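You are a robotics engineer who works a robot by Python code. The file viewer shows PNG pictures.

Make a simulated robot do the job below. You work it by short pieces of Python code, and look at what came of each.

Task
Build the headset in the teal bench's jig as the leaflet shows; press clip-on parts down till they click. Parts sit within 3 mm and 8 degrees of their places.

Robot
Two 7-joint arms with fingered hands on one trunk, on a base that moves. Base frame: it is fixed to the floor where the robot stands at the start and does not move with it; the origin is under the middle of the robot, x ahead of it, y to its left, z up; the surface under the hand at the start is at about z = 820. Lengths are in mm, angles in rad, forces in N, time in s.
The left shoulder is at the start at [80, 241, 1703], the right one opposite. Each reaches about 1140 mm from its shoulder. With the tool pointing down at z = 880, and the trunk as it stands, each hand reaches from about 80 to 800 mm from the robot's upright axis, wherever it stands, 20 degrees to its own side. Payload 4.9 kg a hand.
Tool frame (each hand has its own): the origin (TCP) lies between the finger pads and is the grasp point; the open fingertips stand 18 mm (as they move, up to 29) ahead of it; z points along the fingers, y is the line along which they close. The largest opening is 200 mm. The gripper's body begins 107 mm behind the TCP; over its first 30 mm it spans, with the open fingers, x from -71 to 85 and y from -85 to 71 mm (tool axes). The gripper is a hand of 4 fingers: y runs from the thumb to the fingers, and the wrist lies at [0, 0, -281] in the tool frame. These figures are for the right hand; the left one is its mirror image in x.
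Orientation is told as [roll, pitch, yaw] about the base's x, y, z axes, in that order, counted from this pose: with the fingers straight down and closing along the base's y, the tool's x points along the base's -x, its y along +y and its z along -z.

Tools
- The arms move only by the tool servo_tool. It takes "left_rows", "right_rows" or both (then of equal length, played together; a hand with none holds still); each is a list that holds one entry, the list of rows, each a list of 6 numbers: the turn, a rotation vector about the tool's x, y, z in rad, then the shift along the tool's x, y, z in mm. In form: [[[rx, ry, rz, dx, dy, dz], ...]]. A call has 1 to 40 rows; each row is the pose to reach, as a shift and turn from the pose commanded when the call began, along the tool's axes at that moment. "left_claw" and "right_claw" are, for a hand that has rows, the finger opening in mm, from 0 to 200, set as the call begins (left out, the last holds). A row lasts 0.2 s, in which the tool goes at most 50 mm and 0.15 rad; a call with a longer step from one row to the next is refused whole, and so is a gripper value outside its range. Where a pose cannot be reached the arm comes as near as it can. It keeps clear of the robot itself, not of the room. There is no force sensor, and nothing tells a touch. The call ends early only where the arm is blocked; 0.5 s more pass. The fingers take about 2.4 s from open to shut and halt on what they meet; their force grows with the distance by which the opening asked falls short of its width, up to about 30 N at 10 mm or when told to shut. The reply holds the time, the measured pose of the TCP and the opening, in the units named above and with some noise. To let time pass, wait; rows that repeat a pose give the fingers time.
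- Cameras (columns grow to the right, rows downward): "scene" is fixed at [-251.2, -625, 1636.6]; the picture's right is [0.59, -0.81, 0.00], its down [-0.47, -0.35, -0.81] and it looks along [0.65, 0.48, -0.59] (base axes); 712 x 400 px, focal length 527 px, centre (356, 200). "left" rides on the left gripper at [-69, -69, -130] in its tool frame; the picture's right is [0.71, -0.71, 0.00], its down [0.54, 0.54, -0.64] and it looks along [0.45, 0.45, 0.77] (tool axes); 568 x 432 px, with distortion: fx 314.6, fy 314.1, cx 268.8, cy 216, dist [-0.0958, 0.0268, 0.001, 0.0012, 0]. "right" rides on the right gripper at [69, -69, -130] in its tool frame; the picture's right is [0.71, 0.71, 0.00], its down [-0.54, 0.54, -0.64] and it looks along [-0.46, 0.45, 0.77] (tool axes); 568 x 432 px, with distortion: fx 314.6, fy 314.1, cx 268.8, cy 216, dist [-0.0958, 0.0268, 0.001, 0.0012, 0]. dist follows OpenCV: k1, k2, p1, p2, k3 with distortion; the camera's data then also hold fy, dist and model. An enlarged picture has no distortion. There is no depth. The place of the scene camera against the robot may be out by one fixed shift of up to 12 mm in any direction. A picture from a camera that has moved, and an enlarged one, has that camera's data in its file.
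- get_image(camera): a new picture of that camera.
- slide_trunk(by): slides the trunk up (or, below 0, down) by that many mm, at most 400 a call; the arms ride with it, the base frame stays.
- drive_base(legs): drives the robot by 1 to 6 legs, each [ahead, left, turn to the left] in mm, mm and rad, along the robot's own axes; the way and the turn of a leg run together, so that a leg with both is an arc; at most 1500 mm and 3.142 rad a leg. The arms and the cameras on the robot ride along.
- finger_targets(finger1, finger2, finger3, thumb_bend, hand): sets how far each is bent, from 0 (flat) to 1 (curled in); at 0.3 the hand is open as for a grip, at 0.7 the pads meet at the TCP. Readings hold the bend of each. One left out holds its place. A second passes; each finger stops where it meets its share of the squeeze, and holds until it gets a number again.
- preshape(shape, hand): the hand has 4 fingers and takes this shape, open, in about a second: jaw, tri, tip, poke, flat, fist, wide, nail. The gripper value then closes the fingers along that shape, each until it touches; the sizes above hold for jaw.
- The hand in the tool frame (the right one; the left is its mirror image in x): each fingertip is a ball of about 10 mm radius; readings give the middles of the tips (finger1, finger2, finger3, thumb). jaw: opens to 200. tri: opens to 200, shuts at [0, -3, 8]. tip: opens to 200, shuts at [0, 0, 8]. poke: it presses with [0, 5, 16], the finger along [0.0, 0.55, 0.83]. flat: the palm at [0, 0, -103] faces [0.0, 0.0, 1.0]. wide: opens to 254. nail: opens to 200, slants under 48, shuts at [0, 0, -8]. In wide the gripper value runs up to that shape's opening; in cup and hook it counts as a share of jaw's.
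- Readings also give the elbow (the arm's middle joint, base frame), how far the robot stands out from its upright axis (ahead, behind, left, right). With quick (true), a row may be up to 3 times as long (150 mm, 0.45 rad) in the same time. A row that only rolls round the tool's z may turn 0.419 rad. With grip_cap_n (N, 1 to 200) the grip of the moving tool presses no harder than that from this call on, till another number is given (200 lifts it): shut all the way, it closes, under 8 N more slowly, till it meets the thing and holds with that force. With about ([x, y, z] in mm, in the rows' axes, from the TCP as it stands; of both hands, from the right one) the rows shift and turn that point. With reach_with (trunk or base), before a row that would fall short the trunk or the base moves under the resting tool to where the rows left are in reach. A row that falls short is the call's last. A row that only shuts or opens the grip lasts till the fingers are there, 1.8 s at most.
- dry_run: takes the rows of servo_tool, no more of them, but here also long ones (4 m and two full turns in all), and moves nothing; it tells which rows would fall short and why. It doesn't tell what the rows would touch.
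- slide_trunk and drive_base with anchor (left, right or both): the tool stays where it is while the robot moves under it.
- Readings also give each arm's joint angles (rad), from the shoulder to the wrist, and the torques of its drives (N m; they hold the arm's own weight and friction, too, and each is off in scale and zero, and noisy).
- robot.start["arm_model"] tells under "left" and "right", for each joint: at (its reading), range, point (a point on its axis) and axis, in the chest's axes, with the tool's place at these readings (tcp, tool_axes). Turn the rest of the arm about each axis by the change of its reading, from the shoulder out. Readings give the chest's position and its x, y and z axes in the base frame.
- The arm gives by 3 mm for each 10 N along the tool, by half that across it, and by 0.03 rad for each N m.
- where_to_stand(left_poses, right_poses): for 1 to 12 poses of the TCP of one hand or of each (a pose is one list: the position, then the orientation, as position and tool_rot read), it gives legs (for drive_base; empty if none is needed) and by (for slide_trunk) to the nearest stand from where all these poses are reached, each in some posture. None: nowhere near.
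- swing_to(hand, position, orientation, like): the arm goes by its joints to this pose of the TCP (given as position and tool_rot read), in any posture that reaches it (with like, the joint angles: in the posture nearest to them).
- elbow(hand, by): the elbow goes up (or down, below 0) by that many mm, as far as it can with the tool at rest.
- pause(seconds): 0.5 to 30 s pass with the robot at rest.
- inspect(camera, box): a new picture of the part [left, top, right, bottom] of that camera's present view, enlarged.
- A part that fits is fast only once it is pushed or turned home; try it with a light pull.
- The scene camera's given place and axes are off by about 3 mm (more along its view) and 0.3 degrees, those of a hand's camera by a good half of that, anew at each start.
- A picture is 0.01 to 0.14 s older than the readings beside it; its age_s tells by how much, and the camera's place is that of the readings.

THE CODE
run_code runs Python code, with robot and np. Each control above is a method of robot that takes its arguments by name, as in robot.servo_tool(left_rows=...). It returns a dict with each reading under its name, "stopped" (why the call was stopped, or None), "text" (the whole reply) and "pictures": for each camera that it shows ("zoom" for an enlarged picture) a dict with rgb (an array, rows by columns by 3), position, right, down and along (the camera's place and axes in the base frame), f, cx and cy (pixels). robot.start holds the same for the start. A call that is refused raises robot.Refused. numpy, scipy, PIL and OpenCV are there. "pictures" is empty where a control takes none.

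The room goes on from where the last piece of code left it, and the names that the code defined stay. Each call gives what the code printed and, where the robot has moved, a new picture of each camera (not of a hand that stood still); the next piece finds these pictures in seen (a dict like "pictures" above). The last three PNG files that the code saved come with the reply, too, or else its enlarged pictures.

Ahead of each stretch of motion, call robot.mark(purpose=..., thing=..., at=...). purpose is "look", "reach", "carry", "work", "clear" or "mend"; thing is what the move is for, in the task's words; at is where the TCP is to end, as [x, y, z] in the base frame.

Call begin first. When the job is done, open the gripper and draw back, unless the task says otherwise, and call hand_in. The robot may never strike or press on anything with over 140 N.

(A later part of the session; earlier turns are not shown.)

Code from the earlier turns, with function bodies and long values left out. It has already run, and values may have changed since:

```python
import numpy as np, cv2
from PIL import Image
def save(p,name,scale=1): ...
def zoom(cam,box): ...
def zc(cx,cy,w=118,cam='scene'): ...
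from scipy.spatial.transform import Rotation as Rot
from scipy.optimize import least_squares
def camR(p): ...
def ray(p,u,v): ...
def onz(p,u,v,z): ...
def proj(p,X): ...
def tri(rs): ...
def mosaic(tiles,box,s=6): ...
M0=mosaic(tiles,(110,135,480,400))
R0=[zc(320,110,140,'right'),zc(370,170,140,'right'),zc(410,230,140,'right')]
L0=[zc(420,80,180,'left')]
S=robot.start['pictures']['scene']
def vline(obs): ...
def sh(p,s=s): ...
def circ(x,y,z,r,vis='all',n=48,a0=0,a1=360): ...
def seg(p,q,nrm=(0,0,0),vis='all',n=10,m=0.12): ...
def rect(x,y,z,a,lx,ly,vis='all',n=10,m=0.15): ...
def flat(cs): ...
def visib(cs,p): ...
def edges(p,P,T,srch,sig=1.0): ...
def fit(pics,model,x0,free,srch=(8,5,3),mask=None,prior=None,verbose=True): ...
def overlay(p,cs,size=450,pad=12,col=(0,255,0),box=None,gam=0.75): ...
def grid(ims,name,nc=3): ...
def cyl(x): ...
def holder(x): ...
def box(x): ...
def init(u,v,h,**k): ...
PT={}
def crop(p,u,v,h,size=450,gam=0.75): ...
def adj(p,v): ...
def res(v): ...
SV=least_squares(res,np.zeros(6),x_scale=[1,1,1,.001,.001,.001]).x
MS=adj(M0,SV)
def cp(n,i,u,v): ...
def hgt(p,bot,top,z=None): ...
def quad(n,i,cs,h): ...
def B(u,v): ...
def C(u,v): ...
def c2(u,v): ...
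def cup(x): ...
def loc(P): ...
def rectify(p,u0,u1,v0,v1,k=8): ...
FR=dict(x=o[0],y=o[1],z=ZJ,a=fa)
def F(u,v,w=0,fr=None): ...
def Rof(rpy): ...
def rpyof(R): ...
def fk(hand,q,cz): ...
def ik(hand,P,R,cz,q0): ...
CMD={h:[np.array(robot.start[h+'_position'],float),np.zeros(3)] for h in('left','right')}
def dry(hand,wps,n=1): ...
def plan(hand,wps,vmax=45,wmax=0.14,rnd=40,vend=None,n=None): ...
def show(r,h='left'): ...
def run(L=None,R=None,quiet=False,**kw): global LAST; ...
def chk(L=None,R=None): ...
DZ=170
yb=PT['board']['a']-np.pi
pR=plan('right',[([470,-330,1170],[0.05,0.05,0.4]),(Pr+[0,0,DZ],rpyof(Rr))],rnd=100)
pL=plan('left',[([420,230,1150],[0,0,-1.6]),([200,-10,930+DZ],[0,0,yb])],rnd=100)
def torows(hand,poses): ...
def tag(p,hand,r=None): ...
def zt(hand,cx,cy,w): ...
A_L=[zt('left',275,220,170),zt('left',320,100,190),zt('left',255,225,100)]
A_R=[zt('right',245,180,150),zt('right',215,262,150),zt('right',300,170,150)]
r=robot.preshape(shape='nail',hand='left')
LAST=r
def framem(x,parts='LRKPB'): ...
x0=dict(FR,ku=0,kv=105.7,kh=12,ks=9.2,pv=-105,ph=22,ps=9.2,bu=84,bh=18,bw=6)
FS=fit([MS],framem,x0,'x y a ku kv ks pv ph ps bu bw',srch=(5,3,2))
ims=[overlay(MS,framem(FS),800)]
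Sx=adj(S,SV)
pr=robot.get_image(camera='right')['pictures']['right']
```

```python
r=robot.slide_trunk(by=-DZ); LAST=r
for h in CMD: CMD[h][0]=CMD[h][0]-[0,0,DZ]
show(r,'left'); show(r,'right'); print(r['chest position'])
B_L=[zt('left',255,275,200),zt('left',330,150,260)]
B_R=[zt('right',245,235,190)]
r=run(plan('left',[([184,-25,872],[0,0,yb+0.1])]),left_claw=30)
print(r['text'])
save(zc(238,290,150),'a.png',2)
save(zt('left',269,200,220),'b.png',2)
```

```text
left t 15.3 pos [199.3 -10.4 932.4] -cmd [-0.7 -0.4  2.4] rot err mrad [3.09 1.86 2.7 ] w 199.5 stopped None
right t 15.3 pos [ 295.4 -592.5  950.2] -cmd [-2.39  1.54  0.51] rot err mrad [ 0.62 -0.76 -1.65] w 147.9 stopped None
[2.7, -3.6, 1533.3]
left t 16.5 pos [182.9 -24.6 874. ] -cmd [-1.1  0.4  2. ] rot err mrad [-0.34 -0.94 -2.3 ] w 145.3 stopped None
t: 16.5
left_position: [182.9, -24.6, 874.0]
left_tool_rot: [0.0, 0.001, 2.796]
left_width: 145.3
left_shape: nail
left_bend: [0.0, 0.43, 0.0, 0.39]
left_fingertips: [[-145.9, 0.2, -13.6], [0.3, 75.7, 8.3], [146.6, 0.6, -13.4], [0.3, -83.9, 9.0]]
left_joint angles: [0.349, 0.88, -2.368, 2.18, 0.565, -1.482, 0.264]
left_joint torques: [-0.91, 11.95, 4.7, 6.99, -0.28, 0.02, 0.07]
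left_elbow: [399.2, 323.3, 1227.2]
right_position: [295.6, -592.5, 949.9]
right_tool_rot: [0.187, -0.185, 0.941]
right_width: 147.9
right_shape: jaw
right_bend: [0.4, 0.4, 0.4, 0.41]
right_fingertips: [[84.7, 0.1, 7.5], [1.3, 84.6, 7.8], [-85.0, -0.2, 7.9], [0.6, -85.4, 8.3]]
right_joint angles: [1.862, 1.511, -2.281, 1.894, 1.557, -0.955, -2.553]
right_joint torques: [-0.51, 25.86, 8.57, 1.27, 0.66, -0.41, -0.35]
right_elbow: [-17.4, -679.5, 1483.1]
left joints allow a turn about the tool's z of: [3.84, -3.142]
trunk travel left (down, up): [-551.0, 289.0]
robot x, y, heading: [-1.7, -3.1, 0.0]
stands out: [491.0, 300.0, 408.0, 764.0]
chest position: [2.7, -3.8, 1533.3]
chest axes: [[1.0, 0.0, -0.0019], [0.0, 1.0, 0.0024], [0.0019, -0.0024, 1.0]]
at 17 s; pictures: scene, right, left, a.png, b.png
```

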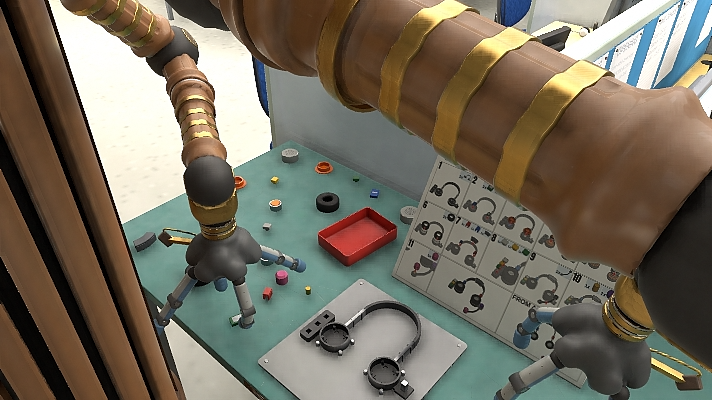

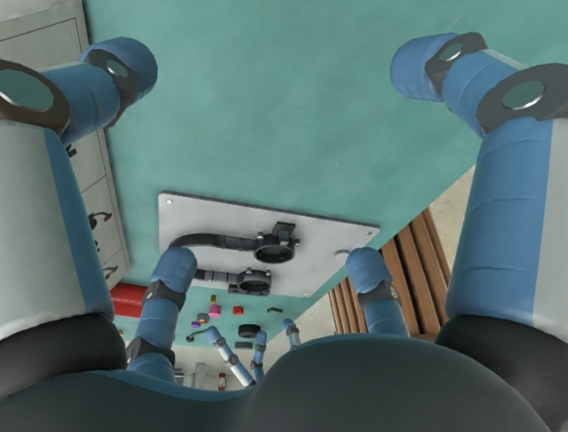

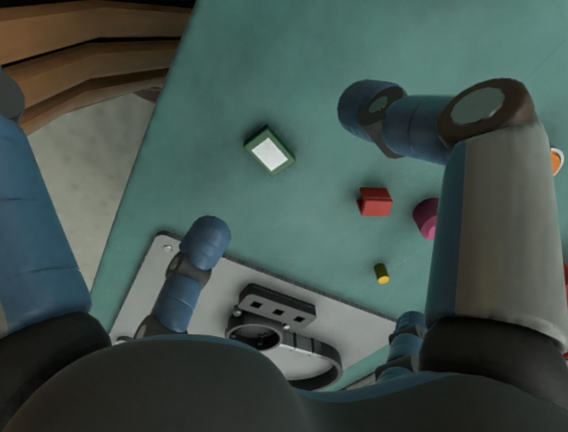

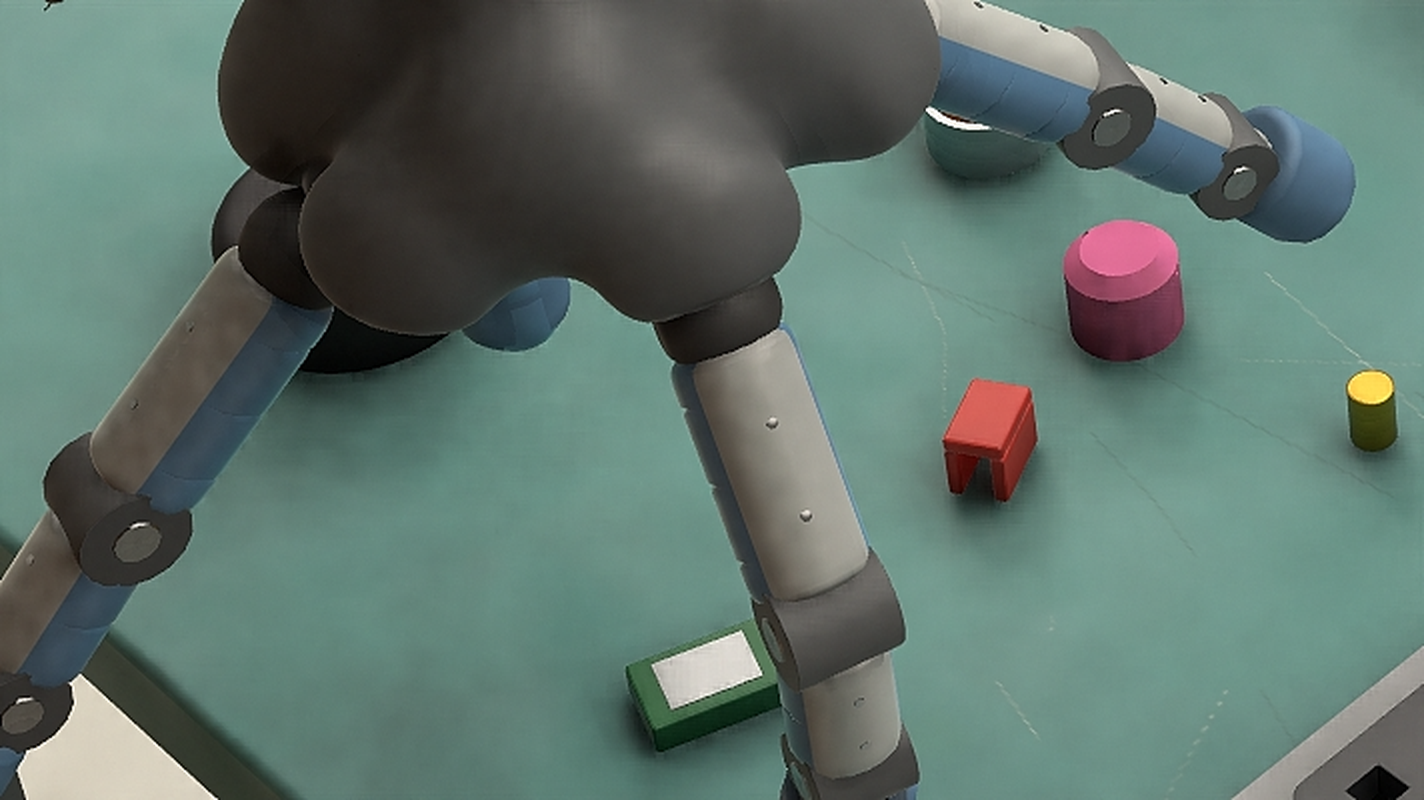

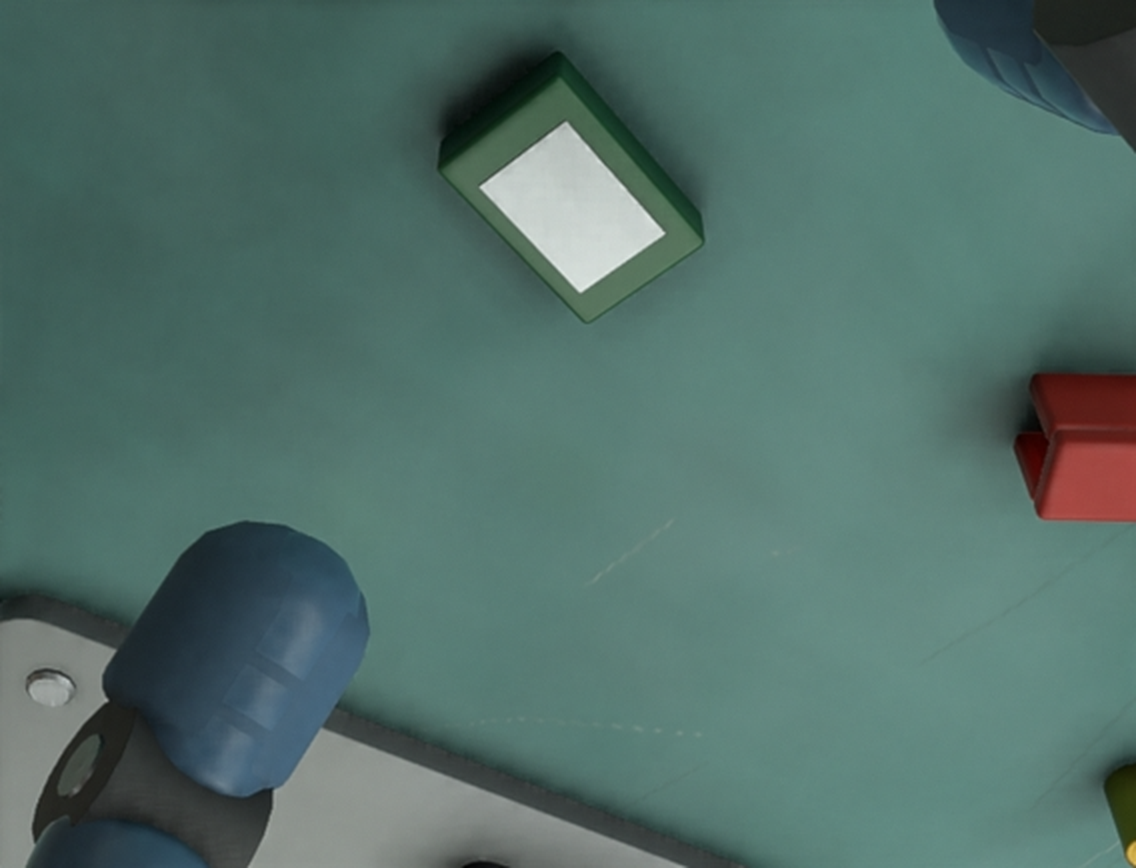

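```python
r=robot.pause(seconds=1.0); LAST=r; show(r); print(r['left_fingertips'],r['left_bend'])
save(zc(238,300,120),'a.png',2)
C_L=zt('left',269,190,200); save(C_L,'b.png',2)
save(zt('right',262,320,95),'c.png',2)
```

```text
left t 19.3 pos [182.9 -24.7 874.2] -cmd [-1.1  0.3  2.2] rot err mrad [-2.22 -0.26 -4.3 ] w 30.3 stopped None
[[-146.2, 0.7, -14.2], [0.0, 24.9, -7.7], [145.9, 0.3, -14.0], [-0.3, -24.9, -8.5]] [0.0, 0.7, 0.0, 0.59]
at 19 s; pictures: scene, left, a.png, b.png, c.png
```

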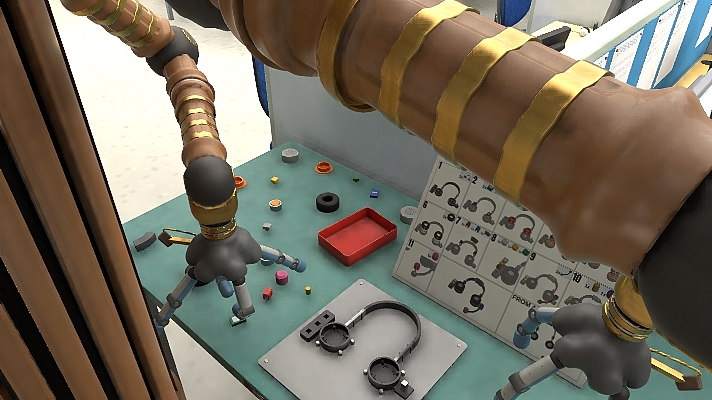

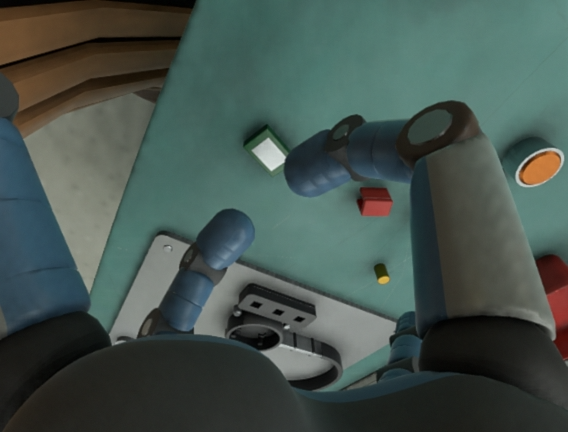

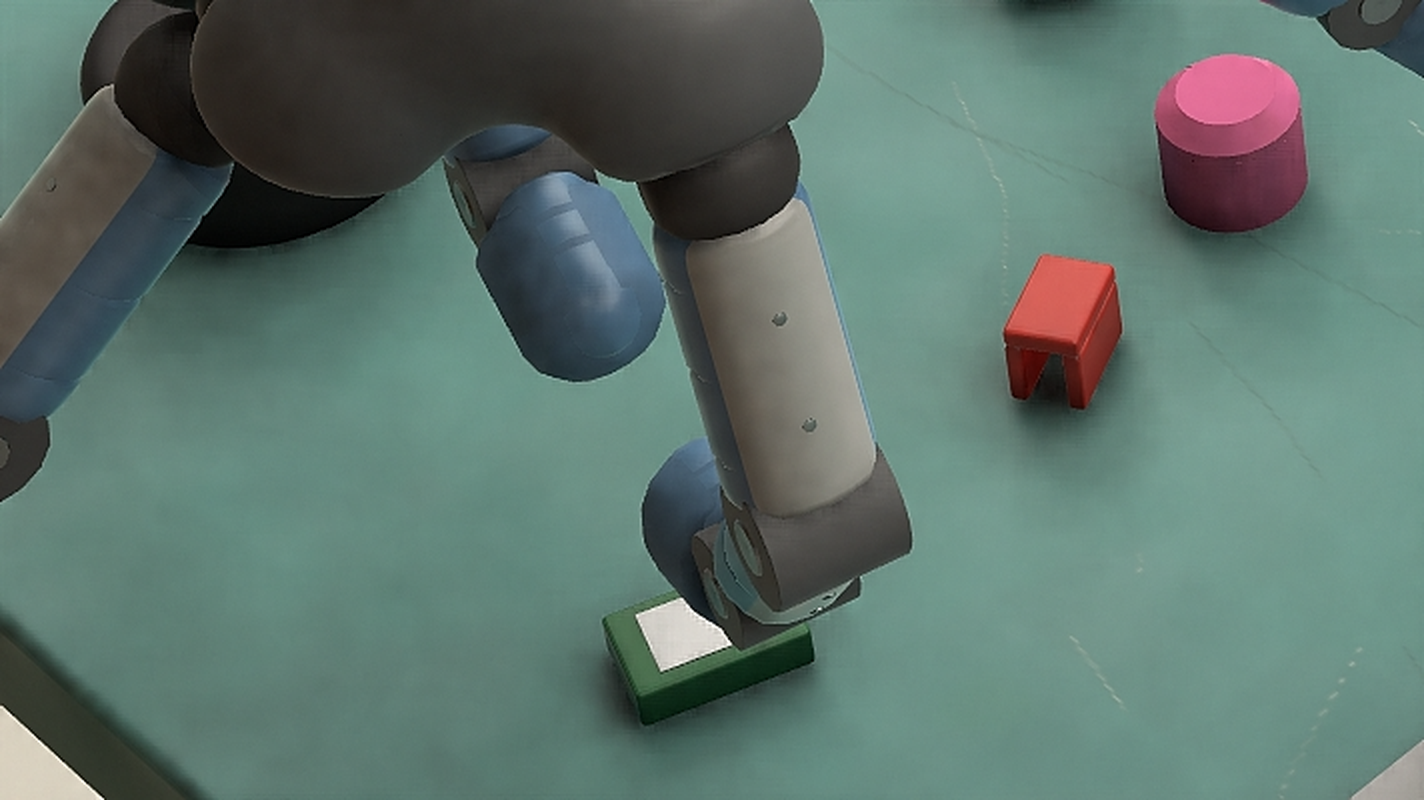

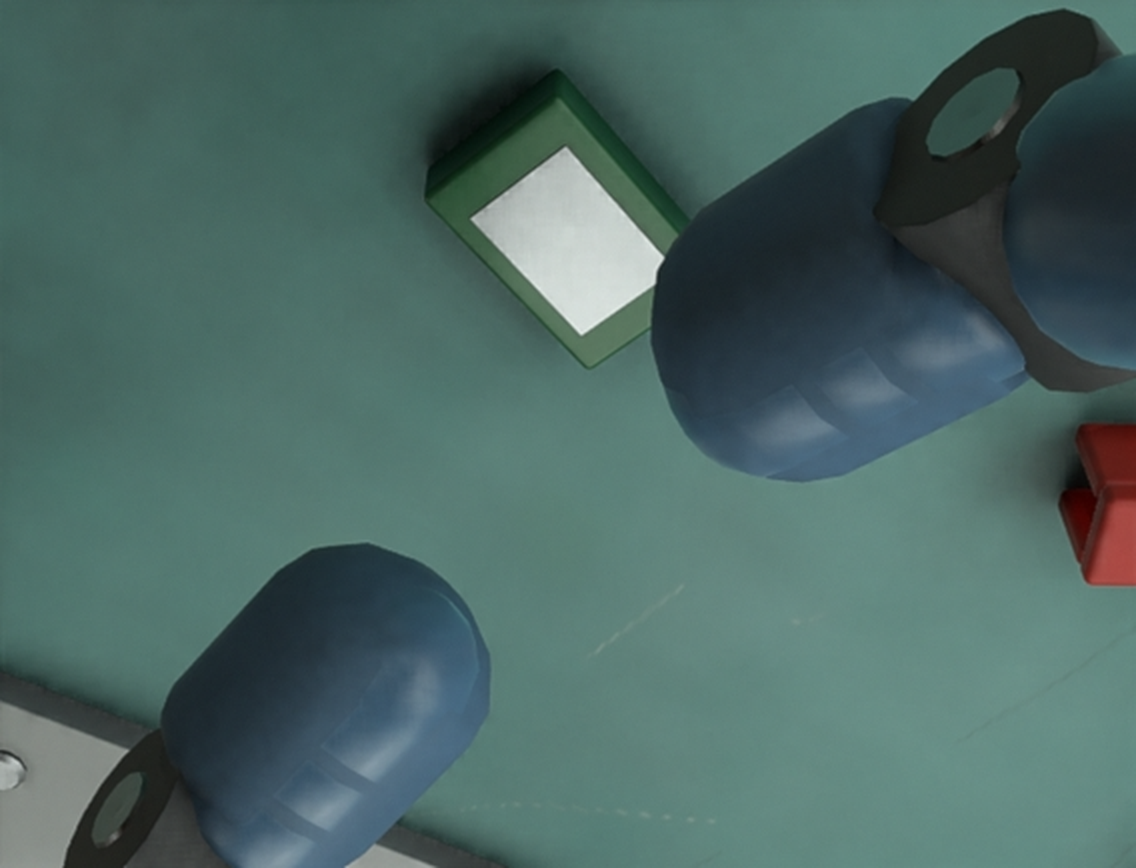

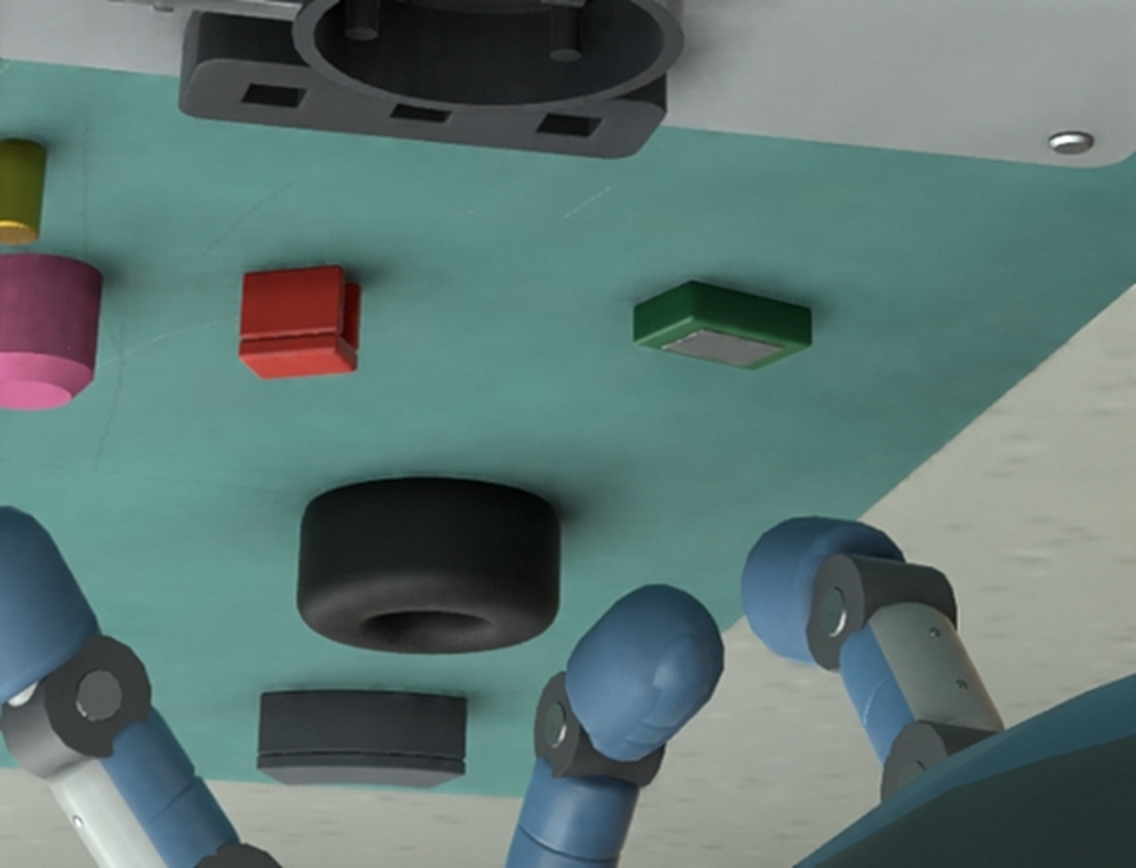

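```python
def tipsW(r,h='left'): return np.array(r[h+'_position'])+np.array(r[h+'_fingertips'])@Rof(r[h+'_tool_rot']).T
def ballc(p,c,rad=10):
    d=c-np.array(p['position']); D=np.linalg.norm(d); d/=D; a=np.cross(d,[0,0,1.]);a/=np.linalg.norm(a);b=np.cross(d,a); t=np.linspace(0,2*np.pi,40,endpoint=False)[:,None]
    N=np.cos(t)*a+np.sin(t)*b; return (c-d*rad*rad/D+rad*np.sqrt(1-(rad/D)**2)*N,-np.sin(t)*a+np.cos(t)*b,N,'all')
T=tipsW(LAST)
x=fit([C_L],box,PT['board'],'x y z a lx ly h',srch=(20,10,5,3))
pS=adj(zc(238,300,120),SV); pR_=zt('right',262,320,95)
grid([overlay(C_L,[ballc(C_L,T[1]),ballc(C_L,T[3])]+box(x),900,box=(284,216,284)),overlay(pS,[ballc(pS,T[1]),ballc(pS,T[3])],900,box=(330,200,200))],'a.png',2)
grid([overlay(pR_,[ballc(pR_,t) for t in T],900,box=(330,270,220))],'b.png',1)
```

```text
{'x': 13611.79, 'y': -27386.56, 'z': -54758.39, 'a': np.float64(-25.72), 'lx': 9001.71, 'ly': 5330.91, 'h': -0.0} n 53 inl 0.98
at 19 s; pictures: a.png, b.png
```

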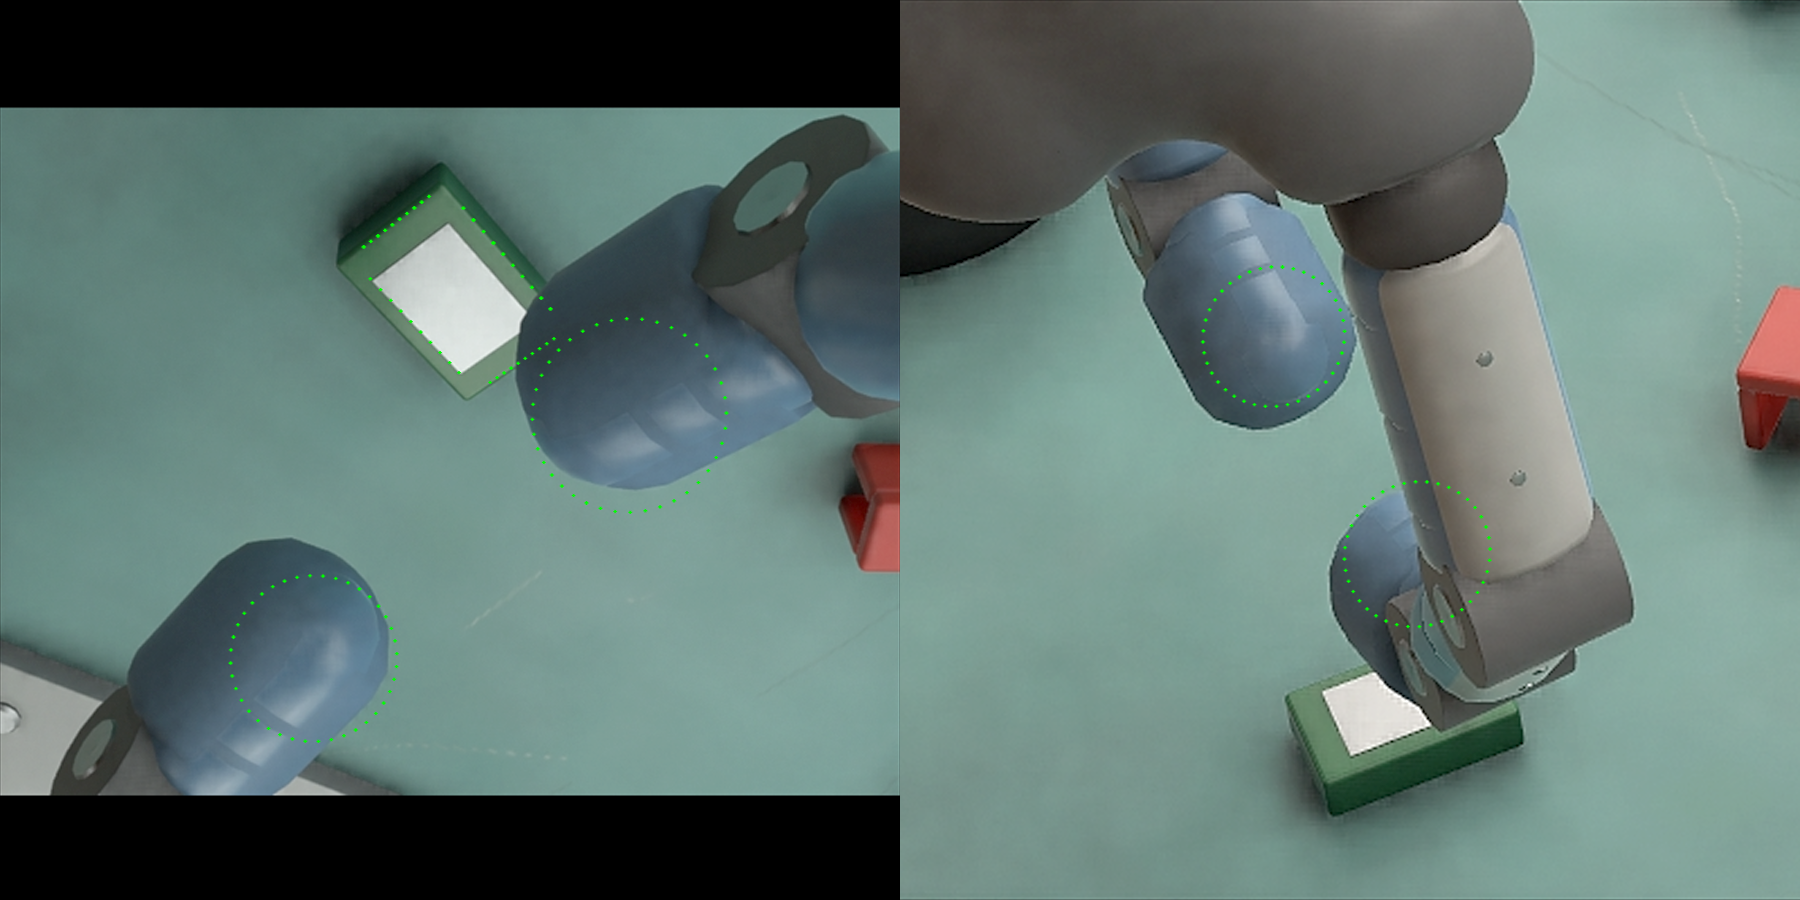

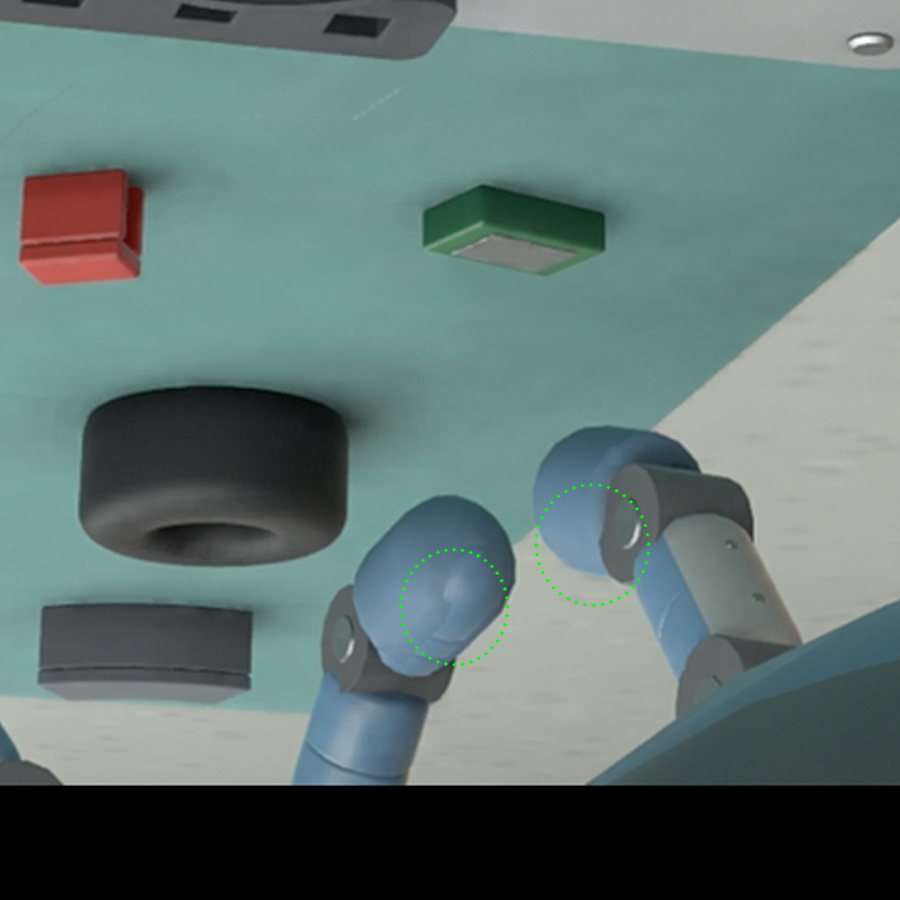

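```python
C_L2=zt('left',330,240,300); C_R=zt('right',262,275,130)
ALL=[('L0',tag(L0[0],'left',robot.start))]+[('LA',p) for p in A_L]+[('LB',p) for p in B_L]+[('LC',C_L),('LC',C_L2)]+[('R0',tag(p,'right',robot.start)) for p in R0]+[('RA',p) for p in A_R]+[('RB',B_R[0]),('RC',C_R),('RC',pR_)]
for g,p in ALL:
    R=Rof(p['rpy']); print(g,R.T@(p['position']-p['tcp']),R.T@p['along']*1000,R.T@p['right']*1000)
```

```text
L0 [ -67.41  -68.76 -129.87] [453.72 454.51 766.55] [ 707.3  -706.91    0.32]
LA [ -69.63  -68.29 -129.99] [453.86 453.09 767.34] [ 707.08 -707.08   -0.62]
LA [ -69.63  -68.29 -129.99] [453.86 453.09 767.34] [ 707.08 -707.08   -0.62]
LA [ -69.63  -68.29 -129.99] [453.86 453.09 767.34] [ 707.08 -707.08   -0.62]
LB [ -71.45  -68.91 -129.75] [454.05 455.97 765.43] [ 708.52 -705.66    0.09]
LB [ -71.45  -68.91 -129.75] [454.05 455.97 765.43] [ 708.52 -705.66    0.09]
LC [ -70.35  -68.34 -129.51] [455.03 453.31 766.46] [ 706.94 -707.31   -1.21]
LC [ -70.35  -68.34 -129.51] [455.03 453.31 766.46] [ 706.94 -707.31   -1.21]
R0 [  71.03  -67.23 -129.16] [-454.27  454.17  766.39] [707.1 707.1   0.1]
R0 [  71.03  -67.23 -129.16] [-454.27  454.17  766.39] [707.1 707.1   0.1]
R0 [  71.03  -67.23 -129.16] [-454.27  454.17  766.39] [707.1 707.1   0.1]
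RA [  69.8   -67.58 -127.06] [-456.75  456.04  763.73] [705.83 708.44  -0.87]
RA [  69.8   -67.58 -127.06] [-456.75  456.04  763.73] [705.83 708.44  -0.87]
RA [  69.8   -67.58 -127.06] [-456.75  456.04  763.73] [705.83 708.44  -0.87]
RB [  68.89  -70.09 -128.16] [-454.51  455.3   765.59] [706.95 707.27  -0.72]
RC [  68.81  -70.04 -128.14] [-454.51  455.55  765.43] [707.07 707.19  -0.96]
RC [  68.81  -70.04 -128.14] [-454.51  455.55  765.43] [707.07 707.19  -0.96]
at 19 s; pictures: 125_zoom.png, 126_zoom.png
```

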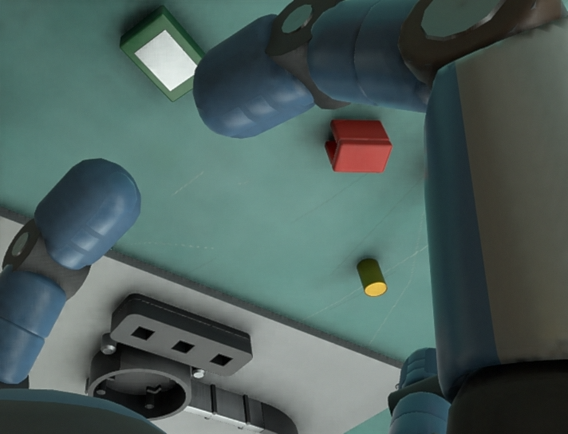

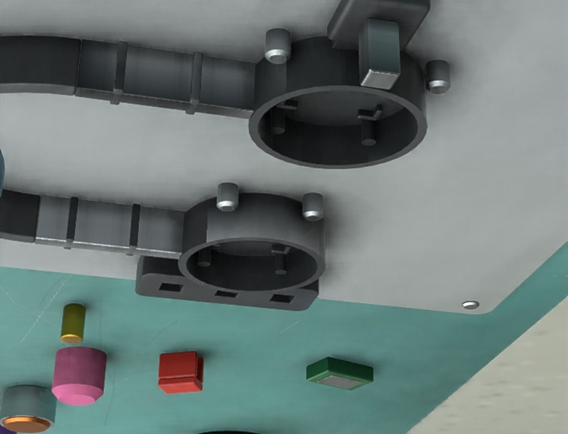

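```python
def ringm(x): return [circ(x['x'],x['y'],x['z'],r_,n=40) for r_ in x['rs']]
def rectm(x): return rect(x['x'],x['y'],x['z'],x['a'],x['lx'],x['ly'],n=7,m=0.18)
def holesm(x):
    c,s_=np.cos(x['a']),np.sin(x['a']); return sum([rect(x['x']+c*u,x['y']+s_*u,x['z'],x['a'],9.2,9.2,n=4,m=0.2) for u in(-24,0,24)],[])
def D(P,**k): return dict(x=float(P[0]),y=float(P[1]),z=float(P[2]),**k)
FE={'cupL':(ringm,D(F(0,60,17.7,FS),rs=(29,26))),'cupR':(ringm,D(F(0,-60,17.7,FS),rs=(29,26))),'holes':(holesm,D(F(-0.3,105.7,12,FS),a=FS['a'])),
 'label':(rectm,D(onz(MS,765.5,1098.5,827),a=PT['board']['a'],lx=19.8,ly=13.6)),'mic':(ringm,D(onz(MS,1188,919,835),rs=(5,))),'foam':(ringm,D(onz(MS,1029,830,843),rs=(9.05,))),
 'drv1':(ringm,D(onz(MS,941.5,727,836),rs=(15,))),'gr2':(ringm,D(onz(MS,1079,105,842.3),rs=(23.5,))),'holder1':(ringm,D(onz(MS,758,269,833),rs=(18.7,15.7))),'holder2':(ringm,D(onz(MS,1282,179,833),rs=(18.7,15.7))),
 'hub':(rectm,D(onz(MS,591,453,831),a=-0.1,lx=10.4,ly=10.4)),
 's1':(ringm,D(onz(MS,937,1353,825.5),rs=(3.0,))),'s2':(ringm,D(onz(MS,1509,889,825.5),rs=(3.0,))),'s3':(ringm,D(onz(MS,2096,1262,825.5),rs=(3.0,)))}
for n,(m,x) in FE.items():
    print(n,end=' '); FE[n]=(m,fit([MS],m,x,'x y a lx ly' if m is rectm else 'x y',srch=(4,3,2)))
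grid([overlay(MS,m(x),250,pad=8) for m,x in FE.values()],'a.png',7)
use={0:'holder1 hub',1:'cupL cupR holes s2',2:'label mic foam drv1',3:'cupL',4:'cupL cupR holes s1',5:'label mic foam drv1',6:'label',7:'mic holes cupL',10:'gr2 holder2',11:'cupL cupR s1 s2',12:'mic foam label hub',13:'cupR cupL s1',14:'cupL cupR s3',15:'cupL cupR s1 mic',16:'mic s1'}
OB=[];ims=[]
for i,ns in use.items():
    g,p=ALL[i]; sh_=np.zeros(3)
    for n in ns.split():
        m,x=FE[n]; x=dict(x); k=p['f']/np.linalg.norm(p['position']-[x['x'],x['y'],x['z']])
        best=None
        for dx in np.arange(-7,7.1,1.):
            for dy in np.arange(-7,7.1,1.):
                y=dict(x,x=x['x']+dx,y=x['y']+dy); P,T_=flat(m(y)); e,nn,ok,b=edges(p,P,T_,max(1.5,0.5*k)); sc=np.sqrt(b*ok).sum()
                if best is None or sc>best[0]: best=(sc,y)
        y=fit([p],m,best[1],'x y',srch=(max(3,0.8*k),2.5,2),verbose=False); print(g,n,round(y['x']-x['x'],2),round(y['y']-x['y'],2),end=' | ')
        OB.append((g,p,n,proj(p,[y['x'],y['y'],y['z']]))); ims.append(overlay(p,m(y),200,pad=8))
    print()
grid(ims,'b.png',9)
```

```text
cupL {'x': 256.84, 'y': -211.54} n 78 inl 0.99
cupR {'x': 245.34, 'y': -331.03} n 79 inl 0.97
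holes {'x': 260.98, 'y': -166.06} n 48 inl 1.00
label {'x': 183.97, 'y': -24.61, 'a': np.float64(-25.61), 'lx': 19.75, 'ly': 13.72} n 28 inl 1.00
mic {'x': 322.59, 'y': -89.49} n 40 inl 1.00
foam {'x': 316.72, 'y': -20.92} n 37 inl 0.92
drv1 {'x': 342.86, 'y': 47.0} n 40 inl 1.00
gr2 {'x': 697.32, 'y': 296.15} n 40 inl 0.93
holder1 {'x': 516.15, 'y': 326.79} n 80 inl 0.99
holder2 {'x': 713.87, 'y': 184.05} n 80 inl 0.97
hub {'x': 382.78, 'y': 285.96, 'a': np.float64(-5.29), 'lx': 11.16, 'ly': 10.81} n 28 inl 1.00
s1 {'x': 145.67, 'y': -139.04} n 40 inl 1.00
s2 {'x': 407.89, 'y': -165.31} n 39 inl 1.00
s3 {'x': 384.57, 'y': -407.84} n 40 inl 1.00
L0 holder1 2.03 2.09 | L0 hub 1.63 1.56 | 
LA cupL -2.5 -1.72 | LA cupR -2.94 -1.32 | LA holes -2.17 -1.19 | LA s2 -1.49 0.35 | 
LA label -1.37 0.37 | LA mic -1.03 1.49 | LA foam -0.52 1.93 | LA drv1 -0.39 1.46 | 
LA cupL -2.6 -1.78 | 
LB cupL -3.17 -2.61 | LB cupR -3.94 -2.49 | LB holes -2.78 -1.79 | LB s1 -2.74 -0.14 | 
LB label -1.86 0.57 | LB mic -1.76 1.62 | LB foam -1.05 1.99 | LB drv1 -0.74 1.34 | 
LC label -1.63 0.01 | 
LC mic -2.04 1.51 | LC holes -2.22 -2.34 | LC cupL -2.51 -3.32 | 
R0 gr2 1.3 0.33 | R0 holder2 -0.54 0.62 | 
RA cupL -2.15 -2.8 | RA cupR -2.7 -2.48 | RA s1 0.33 -5.33 | RA s2 -2.59 -7.01 | 
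RA mic 0.02 -6.01 | RA foam 1.05 -7.31 | RA label 0.26 -5.7 | RA hub 1.35 -8.7 | 
RA cupR -2.71 -2.5 | RA cupL -2.15 -2.84 | RA s1 0.33 -4.9 | 
RB cupL -1.37 -5.22 | RB cupR -1.82 -4.07 | RB s3 -1.23 -4.8 | 
RC cupL -1.4 -4.63 | RC cupR -1.82 -3.79 | RC s1 0.53 -7.95 | RC mic 2.83 -3.25 | 
RC mic -7.43 -5.49 | RC s1 0.66 -8.17 |
at 19 s; pictures: a.png, b.png
```

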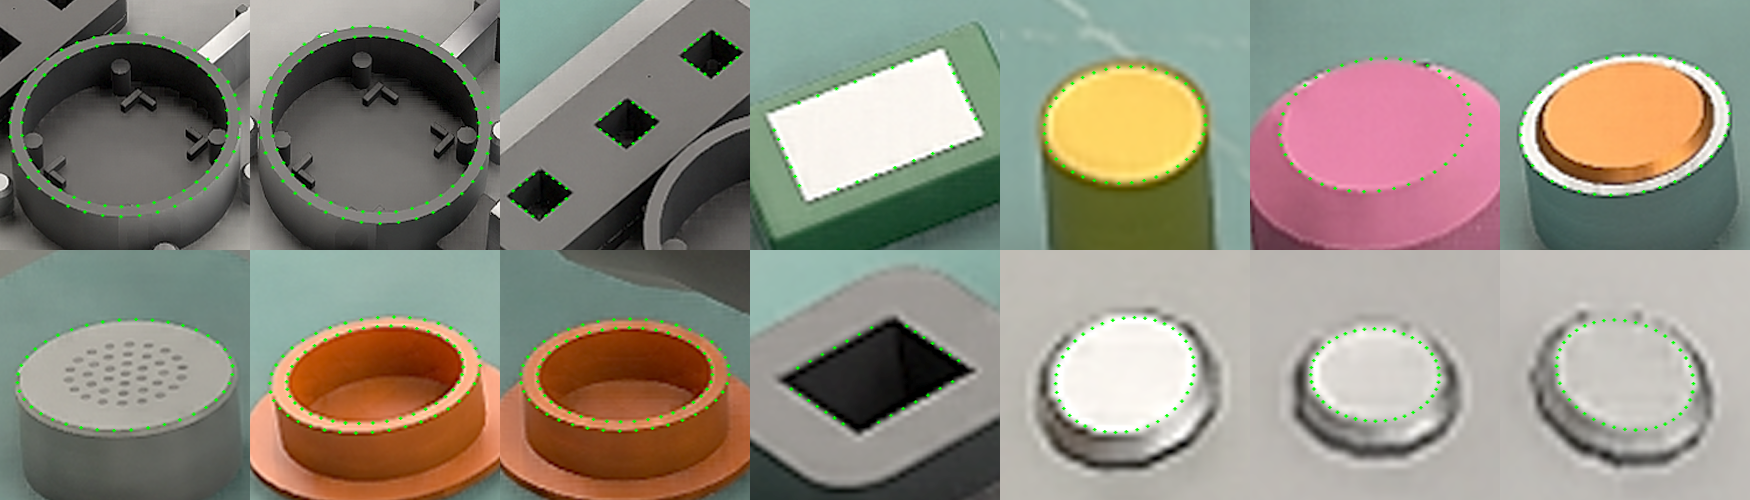

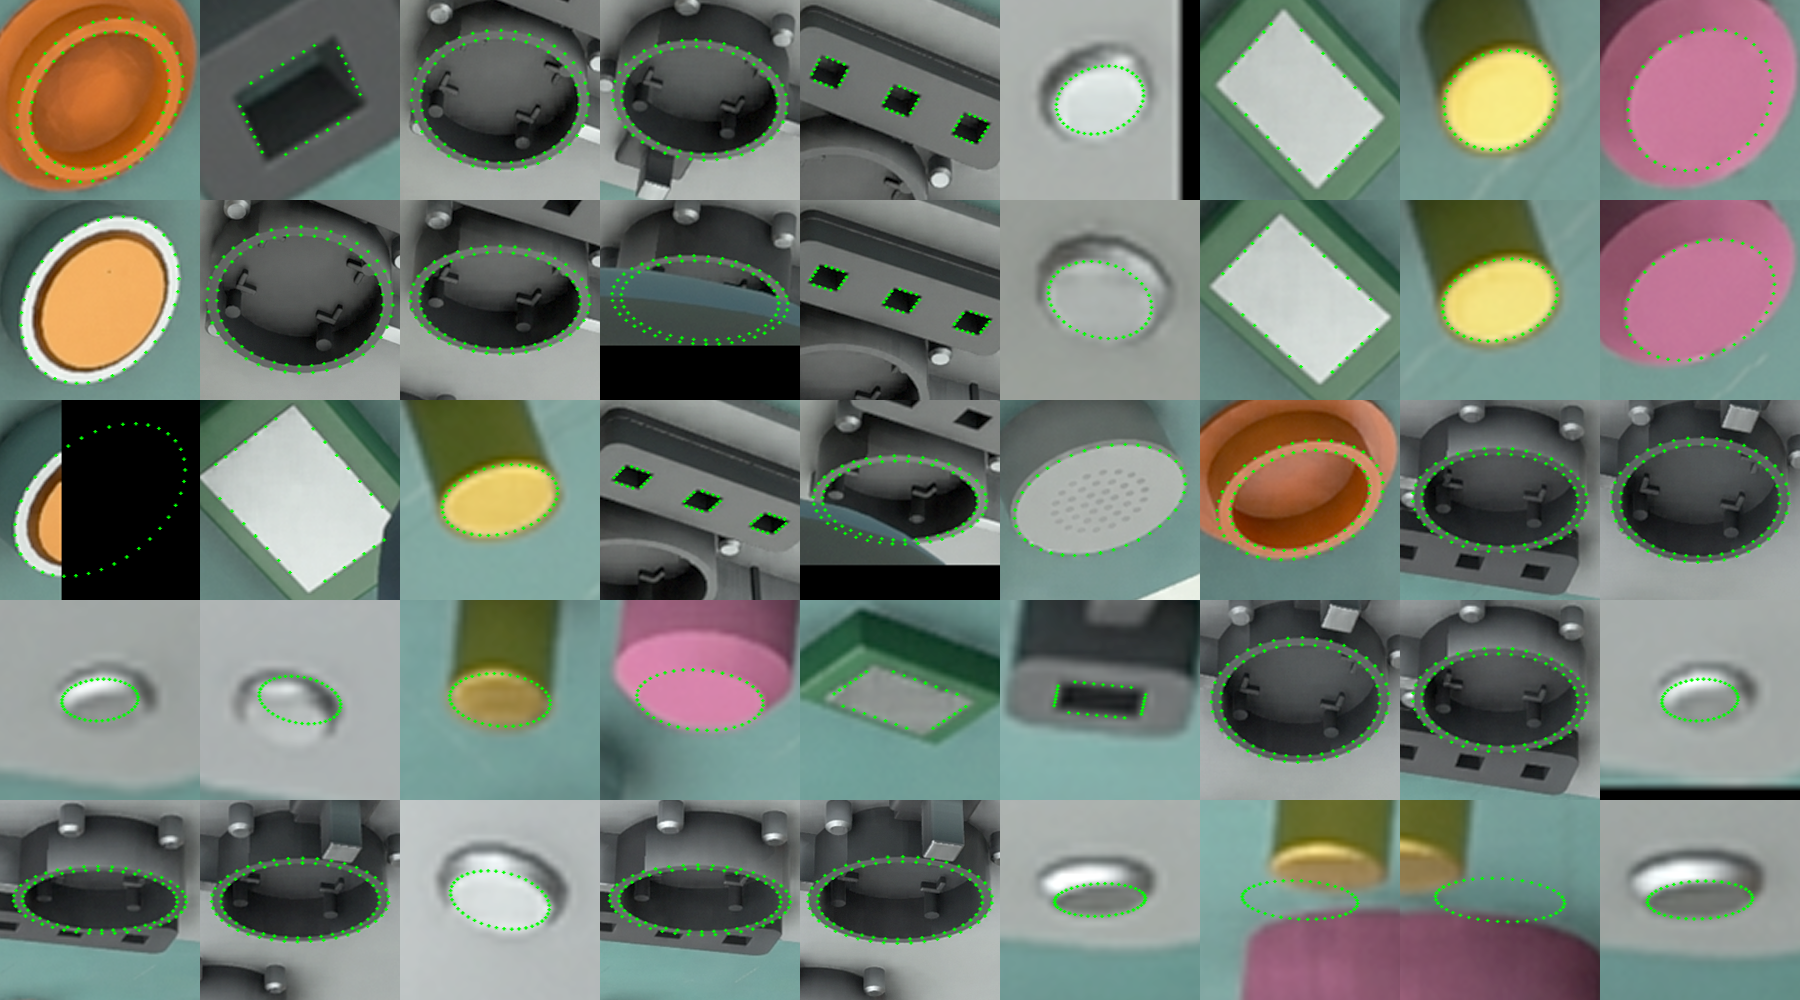

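```python
OB=[o_ for o_ in OB if (o_[0],o_[2]) not in [('RC','mic'),('RA','s2'),('LB','drv1'),('RA','s1')]]
OS=[('S',M0,n,proj(MS,[x['x'],x['y'],x['z']])) for n,(m,x) in FE.items()]
def mount(p,v,H=1):
    # v: shift in tool axes, turn in camera axes
    q={k:w for k,w in p.items()}; Rt=Rof(p['rpy'])
    if H==1: pos=np.array(p['position'])+Rt@v[:3]
    else: pos=p['tcp']+Rt@(np.array([-69 if p['hand']=='left' else 69,-69,-130])+v[:3])
    R=Rot.from_rotvec(v[3:6]).as_matrix()@camR(p); q['position']=pos; q['right'],q['down'],q['along']=R; return q
HT={'label':7.0,'mic':15,'foam':23,'drv1':16,'gr2':22.3,'holder1':13,'holder2':13,'hub':11}
def BA(H,sp=0.3,sr=0.0008,verbose=True):
    names=list(FE); gs=sorted(set(o_[0] for o_ in OB))
    def un(v):
        X={n:v[19+3*i:22+3*i] for i,n in enumerate(names)}; k=19+3*len(names)
        return v[:6],{'left':v[6:12],'right':v[12:18]},v[18],X,{g:v[k+6*i:k+6*i+6] for i,g in enumerate(gs)}
    def f(v,full=False):
        sv,mv,zt_,X,G=un(v); r=[]; ms=adj(M0,sv)
        for g,p,n,uv in OS: r+=list((proj(ms,X[n])-uv)/0.4)
        for g,p,n,uv in OB:
            q=adj(mount(p,mv[p['hand']],H),G[g]); r+=list((proj(q,X[n])-uv)/0.5)
        n0=len(r)
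        for g in gs: r+=list(G[g][:3]/sp)+list(G[g][3:]/sr)
        r+=list(sv[:3]/8)+list(sv[3:]/0.005)
        for h in mv: r+=list(mv[h][:3]/1.5)+list(mv[h][3:]/0.003)
        for n,h in HT.items(): r.append((X[n][2]-zt_-h)/0.7)
        r+=[(X['cupL'][2]-X['cupR'][2])/0.1,(X['cupL'][2]-X['holes'][2]-5.8)/0.4,(np.linalg.norm(X['cupL']-X['cupR'])-120)/0.2,(X['s1'][2]-X['s2'][2])/0.2,(X['s1'][2]-X['s3'][2])/0.2]
        return np.array(r)
    v0=np.r_[SV,np.zeros(12),820,np.concatenate([[FE[n][1][k] for k in 'xyz'] for n in names]),np.zeros(6*len(gs))]
    xs=np.r_[np.tile([1,1,1,.002,.002,.002],3),1,np.ones(3*len(names)),np.tile([1,1,1,.002,.002,.002],len(gs))]
    o_=least_squares(f,v0,x_scale=xs,loss='soft_l1'); sv,mv,zt_,X,G=un(o_.x)
    if verbose:
        print('H',H,'cost',o_.cost,'ZT',zt_); print('scene',sv[:3],sv[3:]*1000)
        for h in mv: print(h,mv[h][:3],mv[h][3:]*1000)
        for g in G: print(g,G[g][:3],G[g][3:]*1000)
        print({n:np.round(X[n],1).tolist() for n in X})
    return sv,mv,zt_,X,G
b1=BA(1); b2=BA(2)
```

```text
H 1 cost 12.79016256814285 ZT 819.2631349361012
scene [  0.63  -2.18 -10.04] [-4.33 -0.58 -3.57]
left [0.36 0.21 0.29] [ 2.53 -0.65  3.08]
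right [-1.27  0.54 -0.42] [ 2.54 -0.73  2.8 ]
L0 [-0.01  0.03  0.01] [ 0.1   0.09 -0.13]
LA [-0.09  0.21  0.06] [ 0.23  0.03 -0.49]
LB [ 0.15 -0.24 -0.12] [-0.17  0.04  1.01]
LC [-0.04  0.04  0.03] [-0.08 -0.02  0.07]
R0 [ 0.08 -0.05  0.  ] [-0.06 -0.26 -0.29]
RA [ 0.12 -0.15 -0.17] [-0.92 -0.42  0.4 ]
RB [-0.08  0.06  0.1 ] [0.44 0.24 0.12]
RC [-0.12  0.08  0.07] [ 0.22  0.2  -0.03]
{'cupL': [254.6, -213.3, 843.4], 'cupR': [243.0, -332.6, 843.4], 'holes': [259.0, -167.6, 837.4], 'label': [182.8, -25.4, 826.8], 'mic': [322.3, -89.3, 834.1], 'foam': [316.9, -20.1, 841.6], 'drv1': [342.7, 47.6, 835.3], 'gr2': [700.6, 300.7, 841.3], 'holder1': [517.2, 329.8, 832.4], 'holder2': [715.2, 186.4, 833.5], 'hub': [383.1, 288.1, 830.1], 's1': [144.1, -140.5, 825.9], 's2': [407.0, -165.7, 825.9], 's3': [383.5, -408.5, 825.9]}
H 2 cost 13.600050709175687 ZT 819.7472977618755
scene [-0.07 -0.95 -7.59] [-4.82  0.49 -6.36]
left [-0.86 -0.02  0.02] [ 3.47 -0.15  0.63]
right [-0.6   0.28 -0.16] [ 1.69 -0.04 -1.08]
L0 [-0.   -0.03  0.02] [-0.11  0.08 -0.03]
LA [ 0.11 -0.05  0.17] [-0.42 -0.64 -0.59]
LB [-0.25  0.26 -0.13] [0.18 0.7  0.64]
LC [ 0.07 -0.18 -0.05] [-0.04  0.06  0.04]
R0 [0.01 0.03 0.05] [ 0.31 -0.08  0.06]
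RA [-0.28 -0.14 -0.12] [-0.62  0.39  1.76]
RB [0.15 0.06 0.06] [ 0.29 -0.23 -0.38]
RC [0.09 0.08 0.01] [ 0.08 -0.23 -0.68]
{'cupL': [254.9, -213.3, 844.1], 'cupR': [243.0, -332.7, 844.1], 'holes': [259.4, -167.6, 838.0], 'label': [183.4, -25.0, 827.5], 'mic': [323.0, -89.4, 834.7], 'foam': [317.7, -20.2, 842.3], 'drv1': [343.6, 47.6, 835.8], 'gr2': [702.8, 300.1, 841.3], 'holder1': [519.2, 329.6, 832.7], 'holder2': [717.2, 185.5, 833.5], 'hub': [384.7, 288.1, 830.6], 's1': [144.5, -140.1, 826.6], 's2': [407.5, -166.1, 826.5], 's3': [383.3, -409.1, 826.5]}
at 19 s; pictures: none, as the robot has not moved
```

```python
SV,MV,ZT,XF,G=b1; ZT=float(ZT); ZJ=825.5
MS=adj(M0,SV)
def cal(p): return mount(p,MV[p['hand']],1) if 'hand' in p else adj(p,SV)
pS=cal(zc(238,300,120)); pL_=cal(zt('left',269,190,200)); pRr=adj(cal(zt('right',275,335,95)),G['RC'])
Rt=Rof(LAST['left_tool_rot']); Pt=np.array(LAST['left_position'])
def caps(p,c,ax,rad,L=14):
    P,T_,N,_=ballc(p,c,rad); d=c-p['position']; d/=np.linalg.norm(d); a=ax-d*(ax@d); a/=np.linalg.norm(a); b=np.cross(d,a)
    t=np.radians(np.linspace(-90,90,24))[:,None]; N=np.cos(t)*a+np.sin(t)*b; D_=np.linalg.norm(c-p['position'])
    out=[(c+rad*N*D_/np.sqrt(D_**2-rad**2),-np.sin(t)*a+np.cos(t)*b,N,'all')]
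    for sg in(1,-1): out.append(seg(c+sg*b*rad,c+sg*b*rad-ax*L,n=6,m=0.1))
    return out
ims=[]
for p,bx in((pL_,(284,216,260)),(pS,(320,200,140)),(pRr,(300,200,150))):
    cs=[]
    for sg in(1,-1):
        al=np.radians(55); ax=Rt@np.array([0,-sg*np.sin(al),np.cos(al)]); c=Pt+Rt@np.array([0,sg*27.5,-7.0]); cs+=caps(p,c,ax,11.5)
    ims.append(overlay(p,cs,640,box=bx))
grid(ims,'a.png',3)
```

```text
at 19 s; pictures: a.png
```

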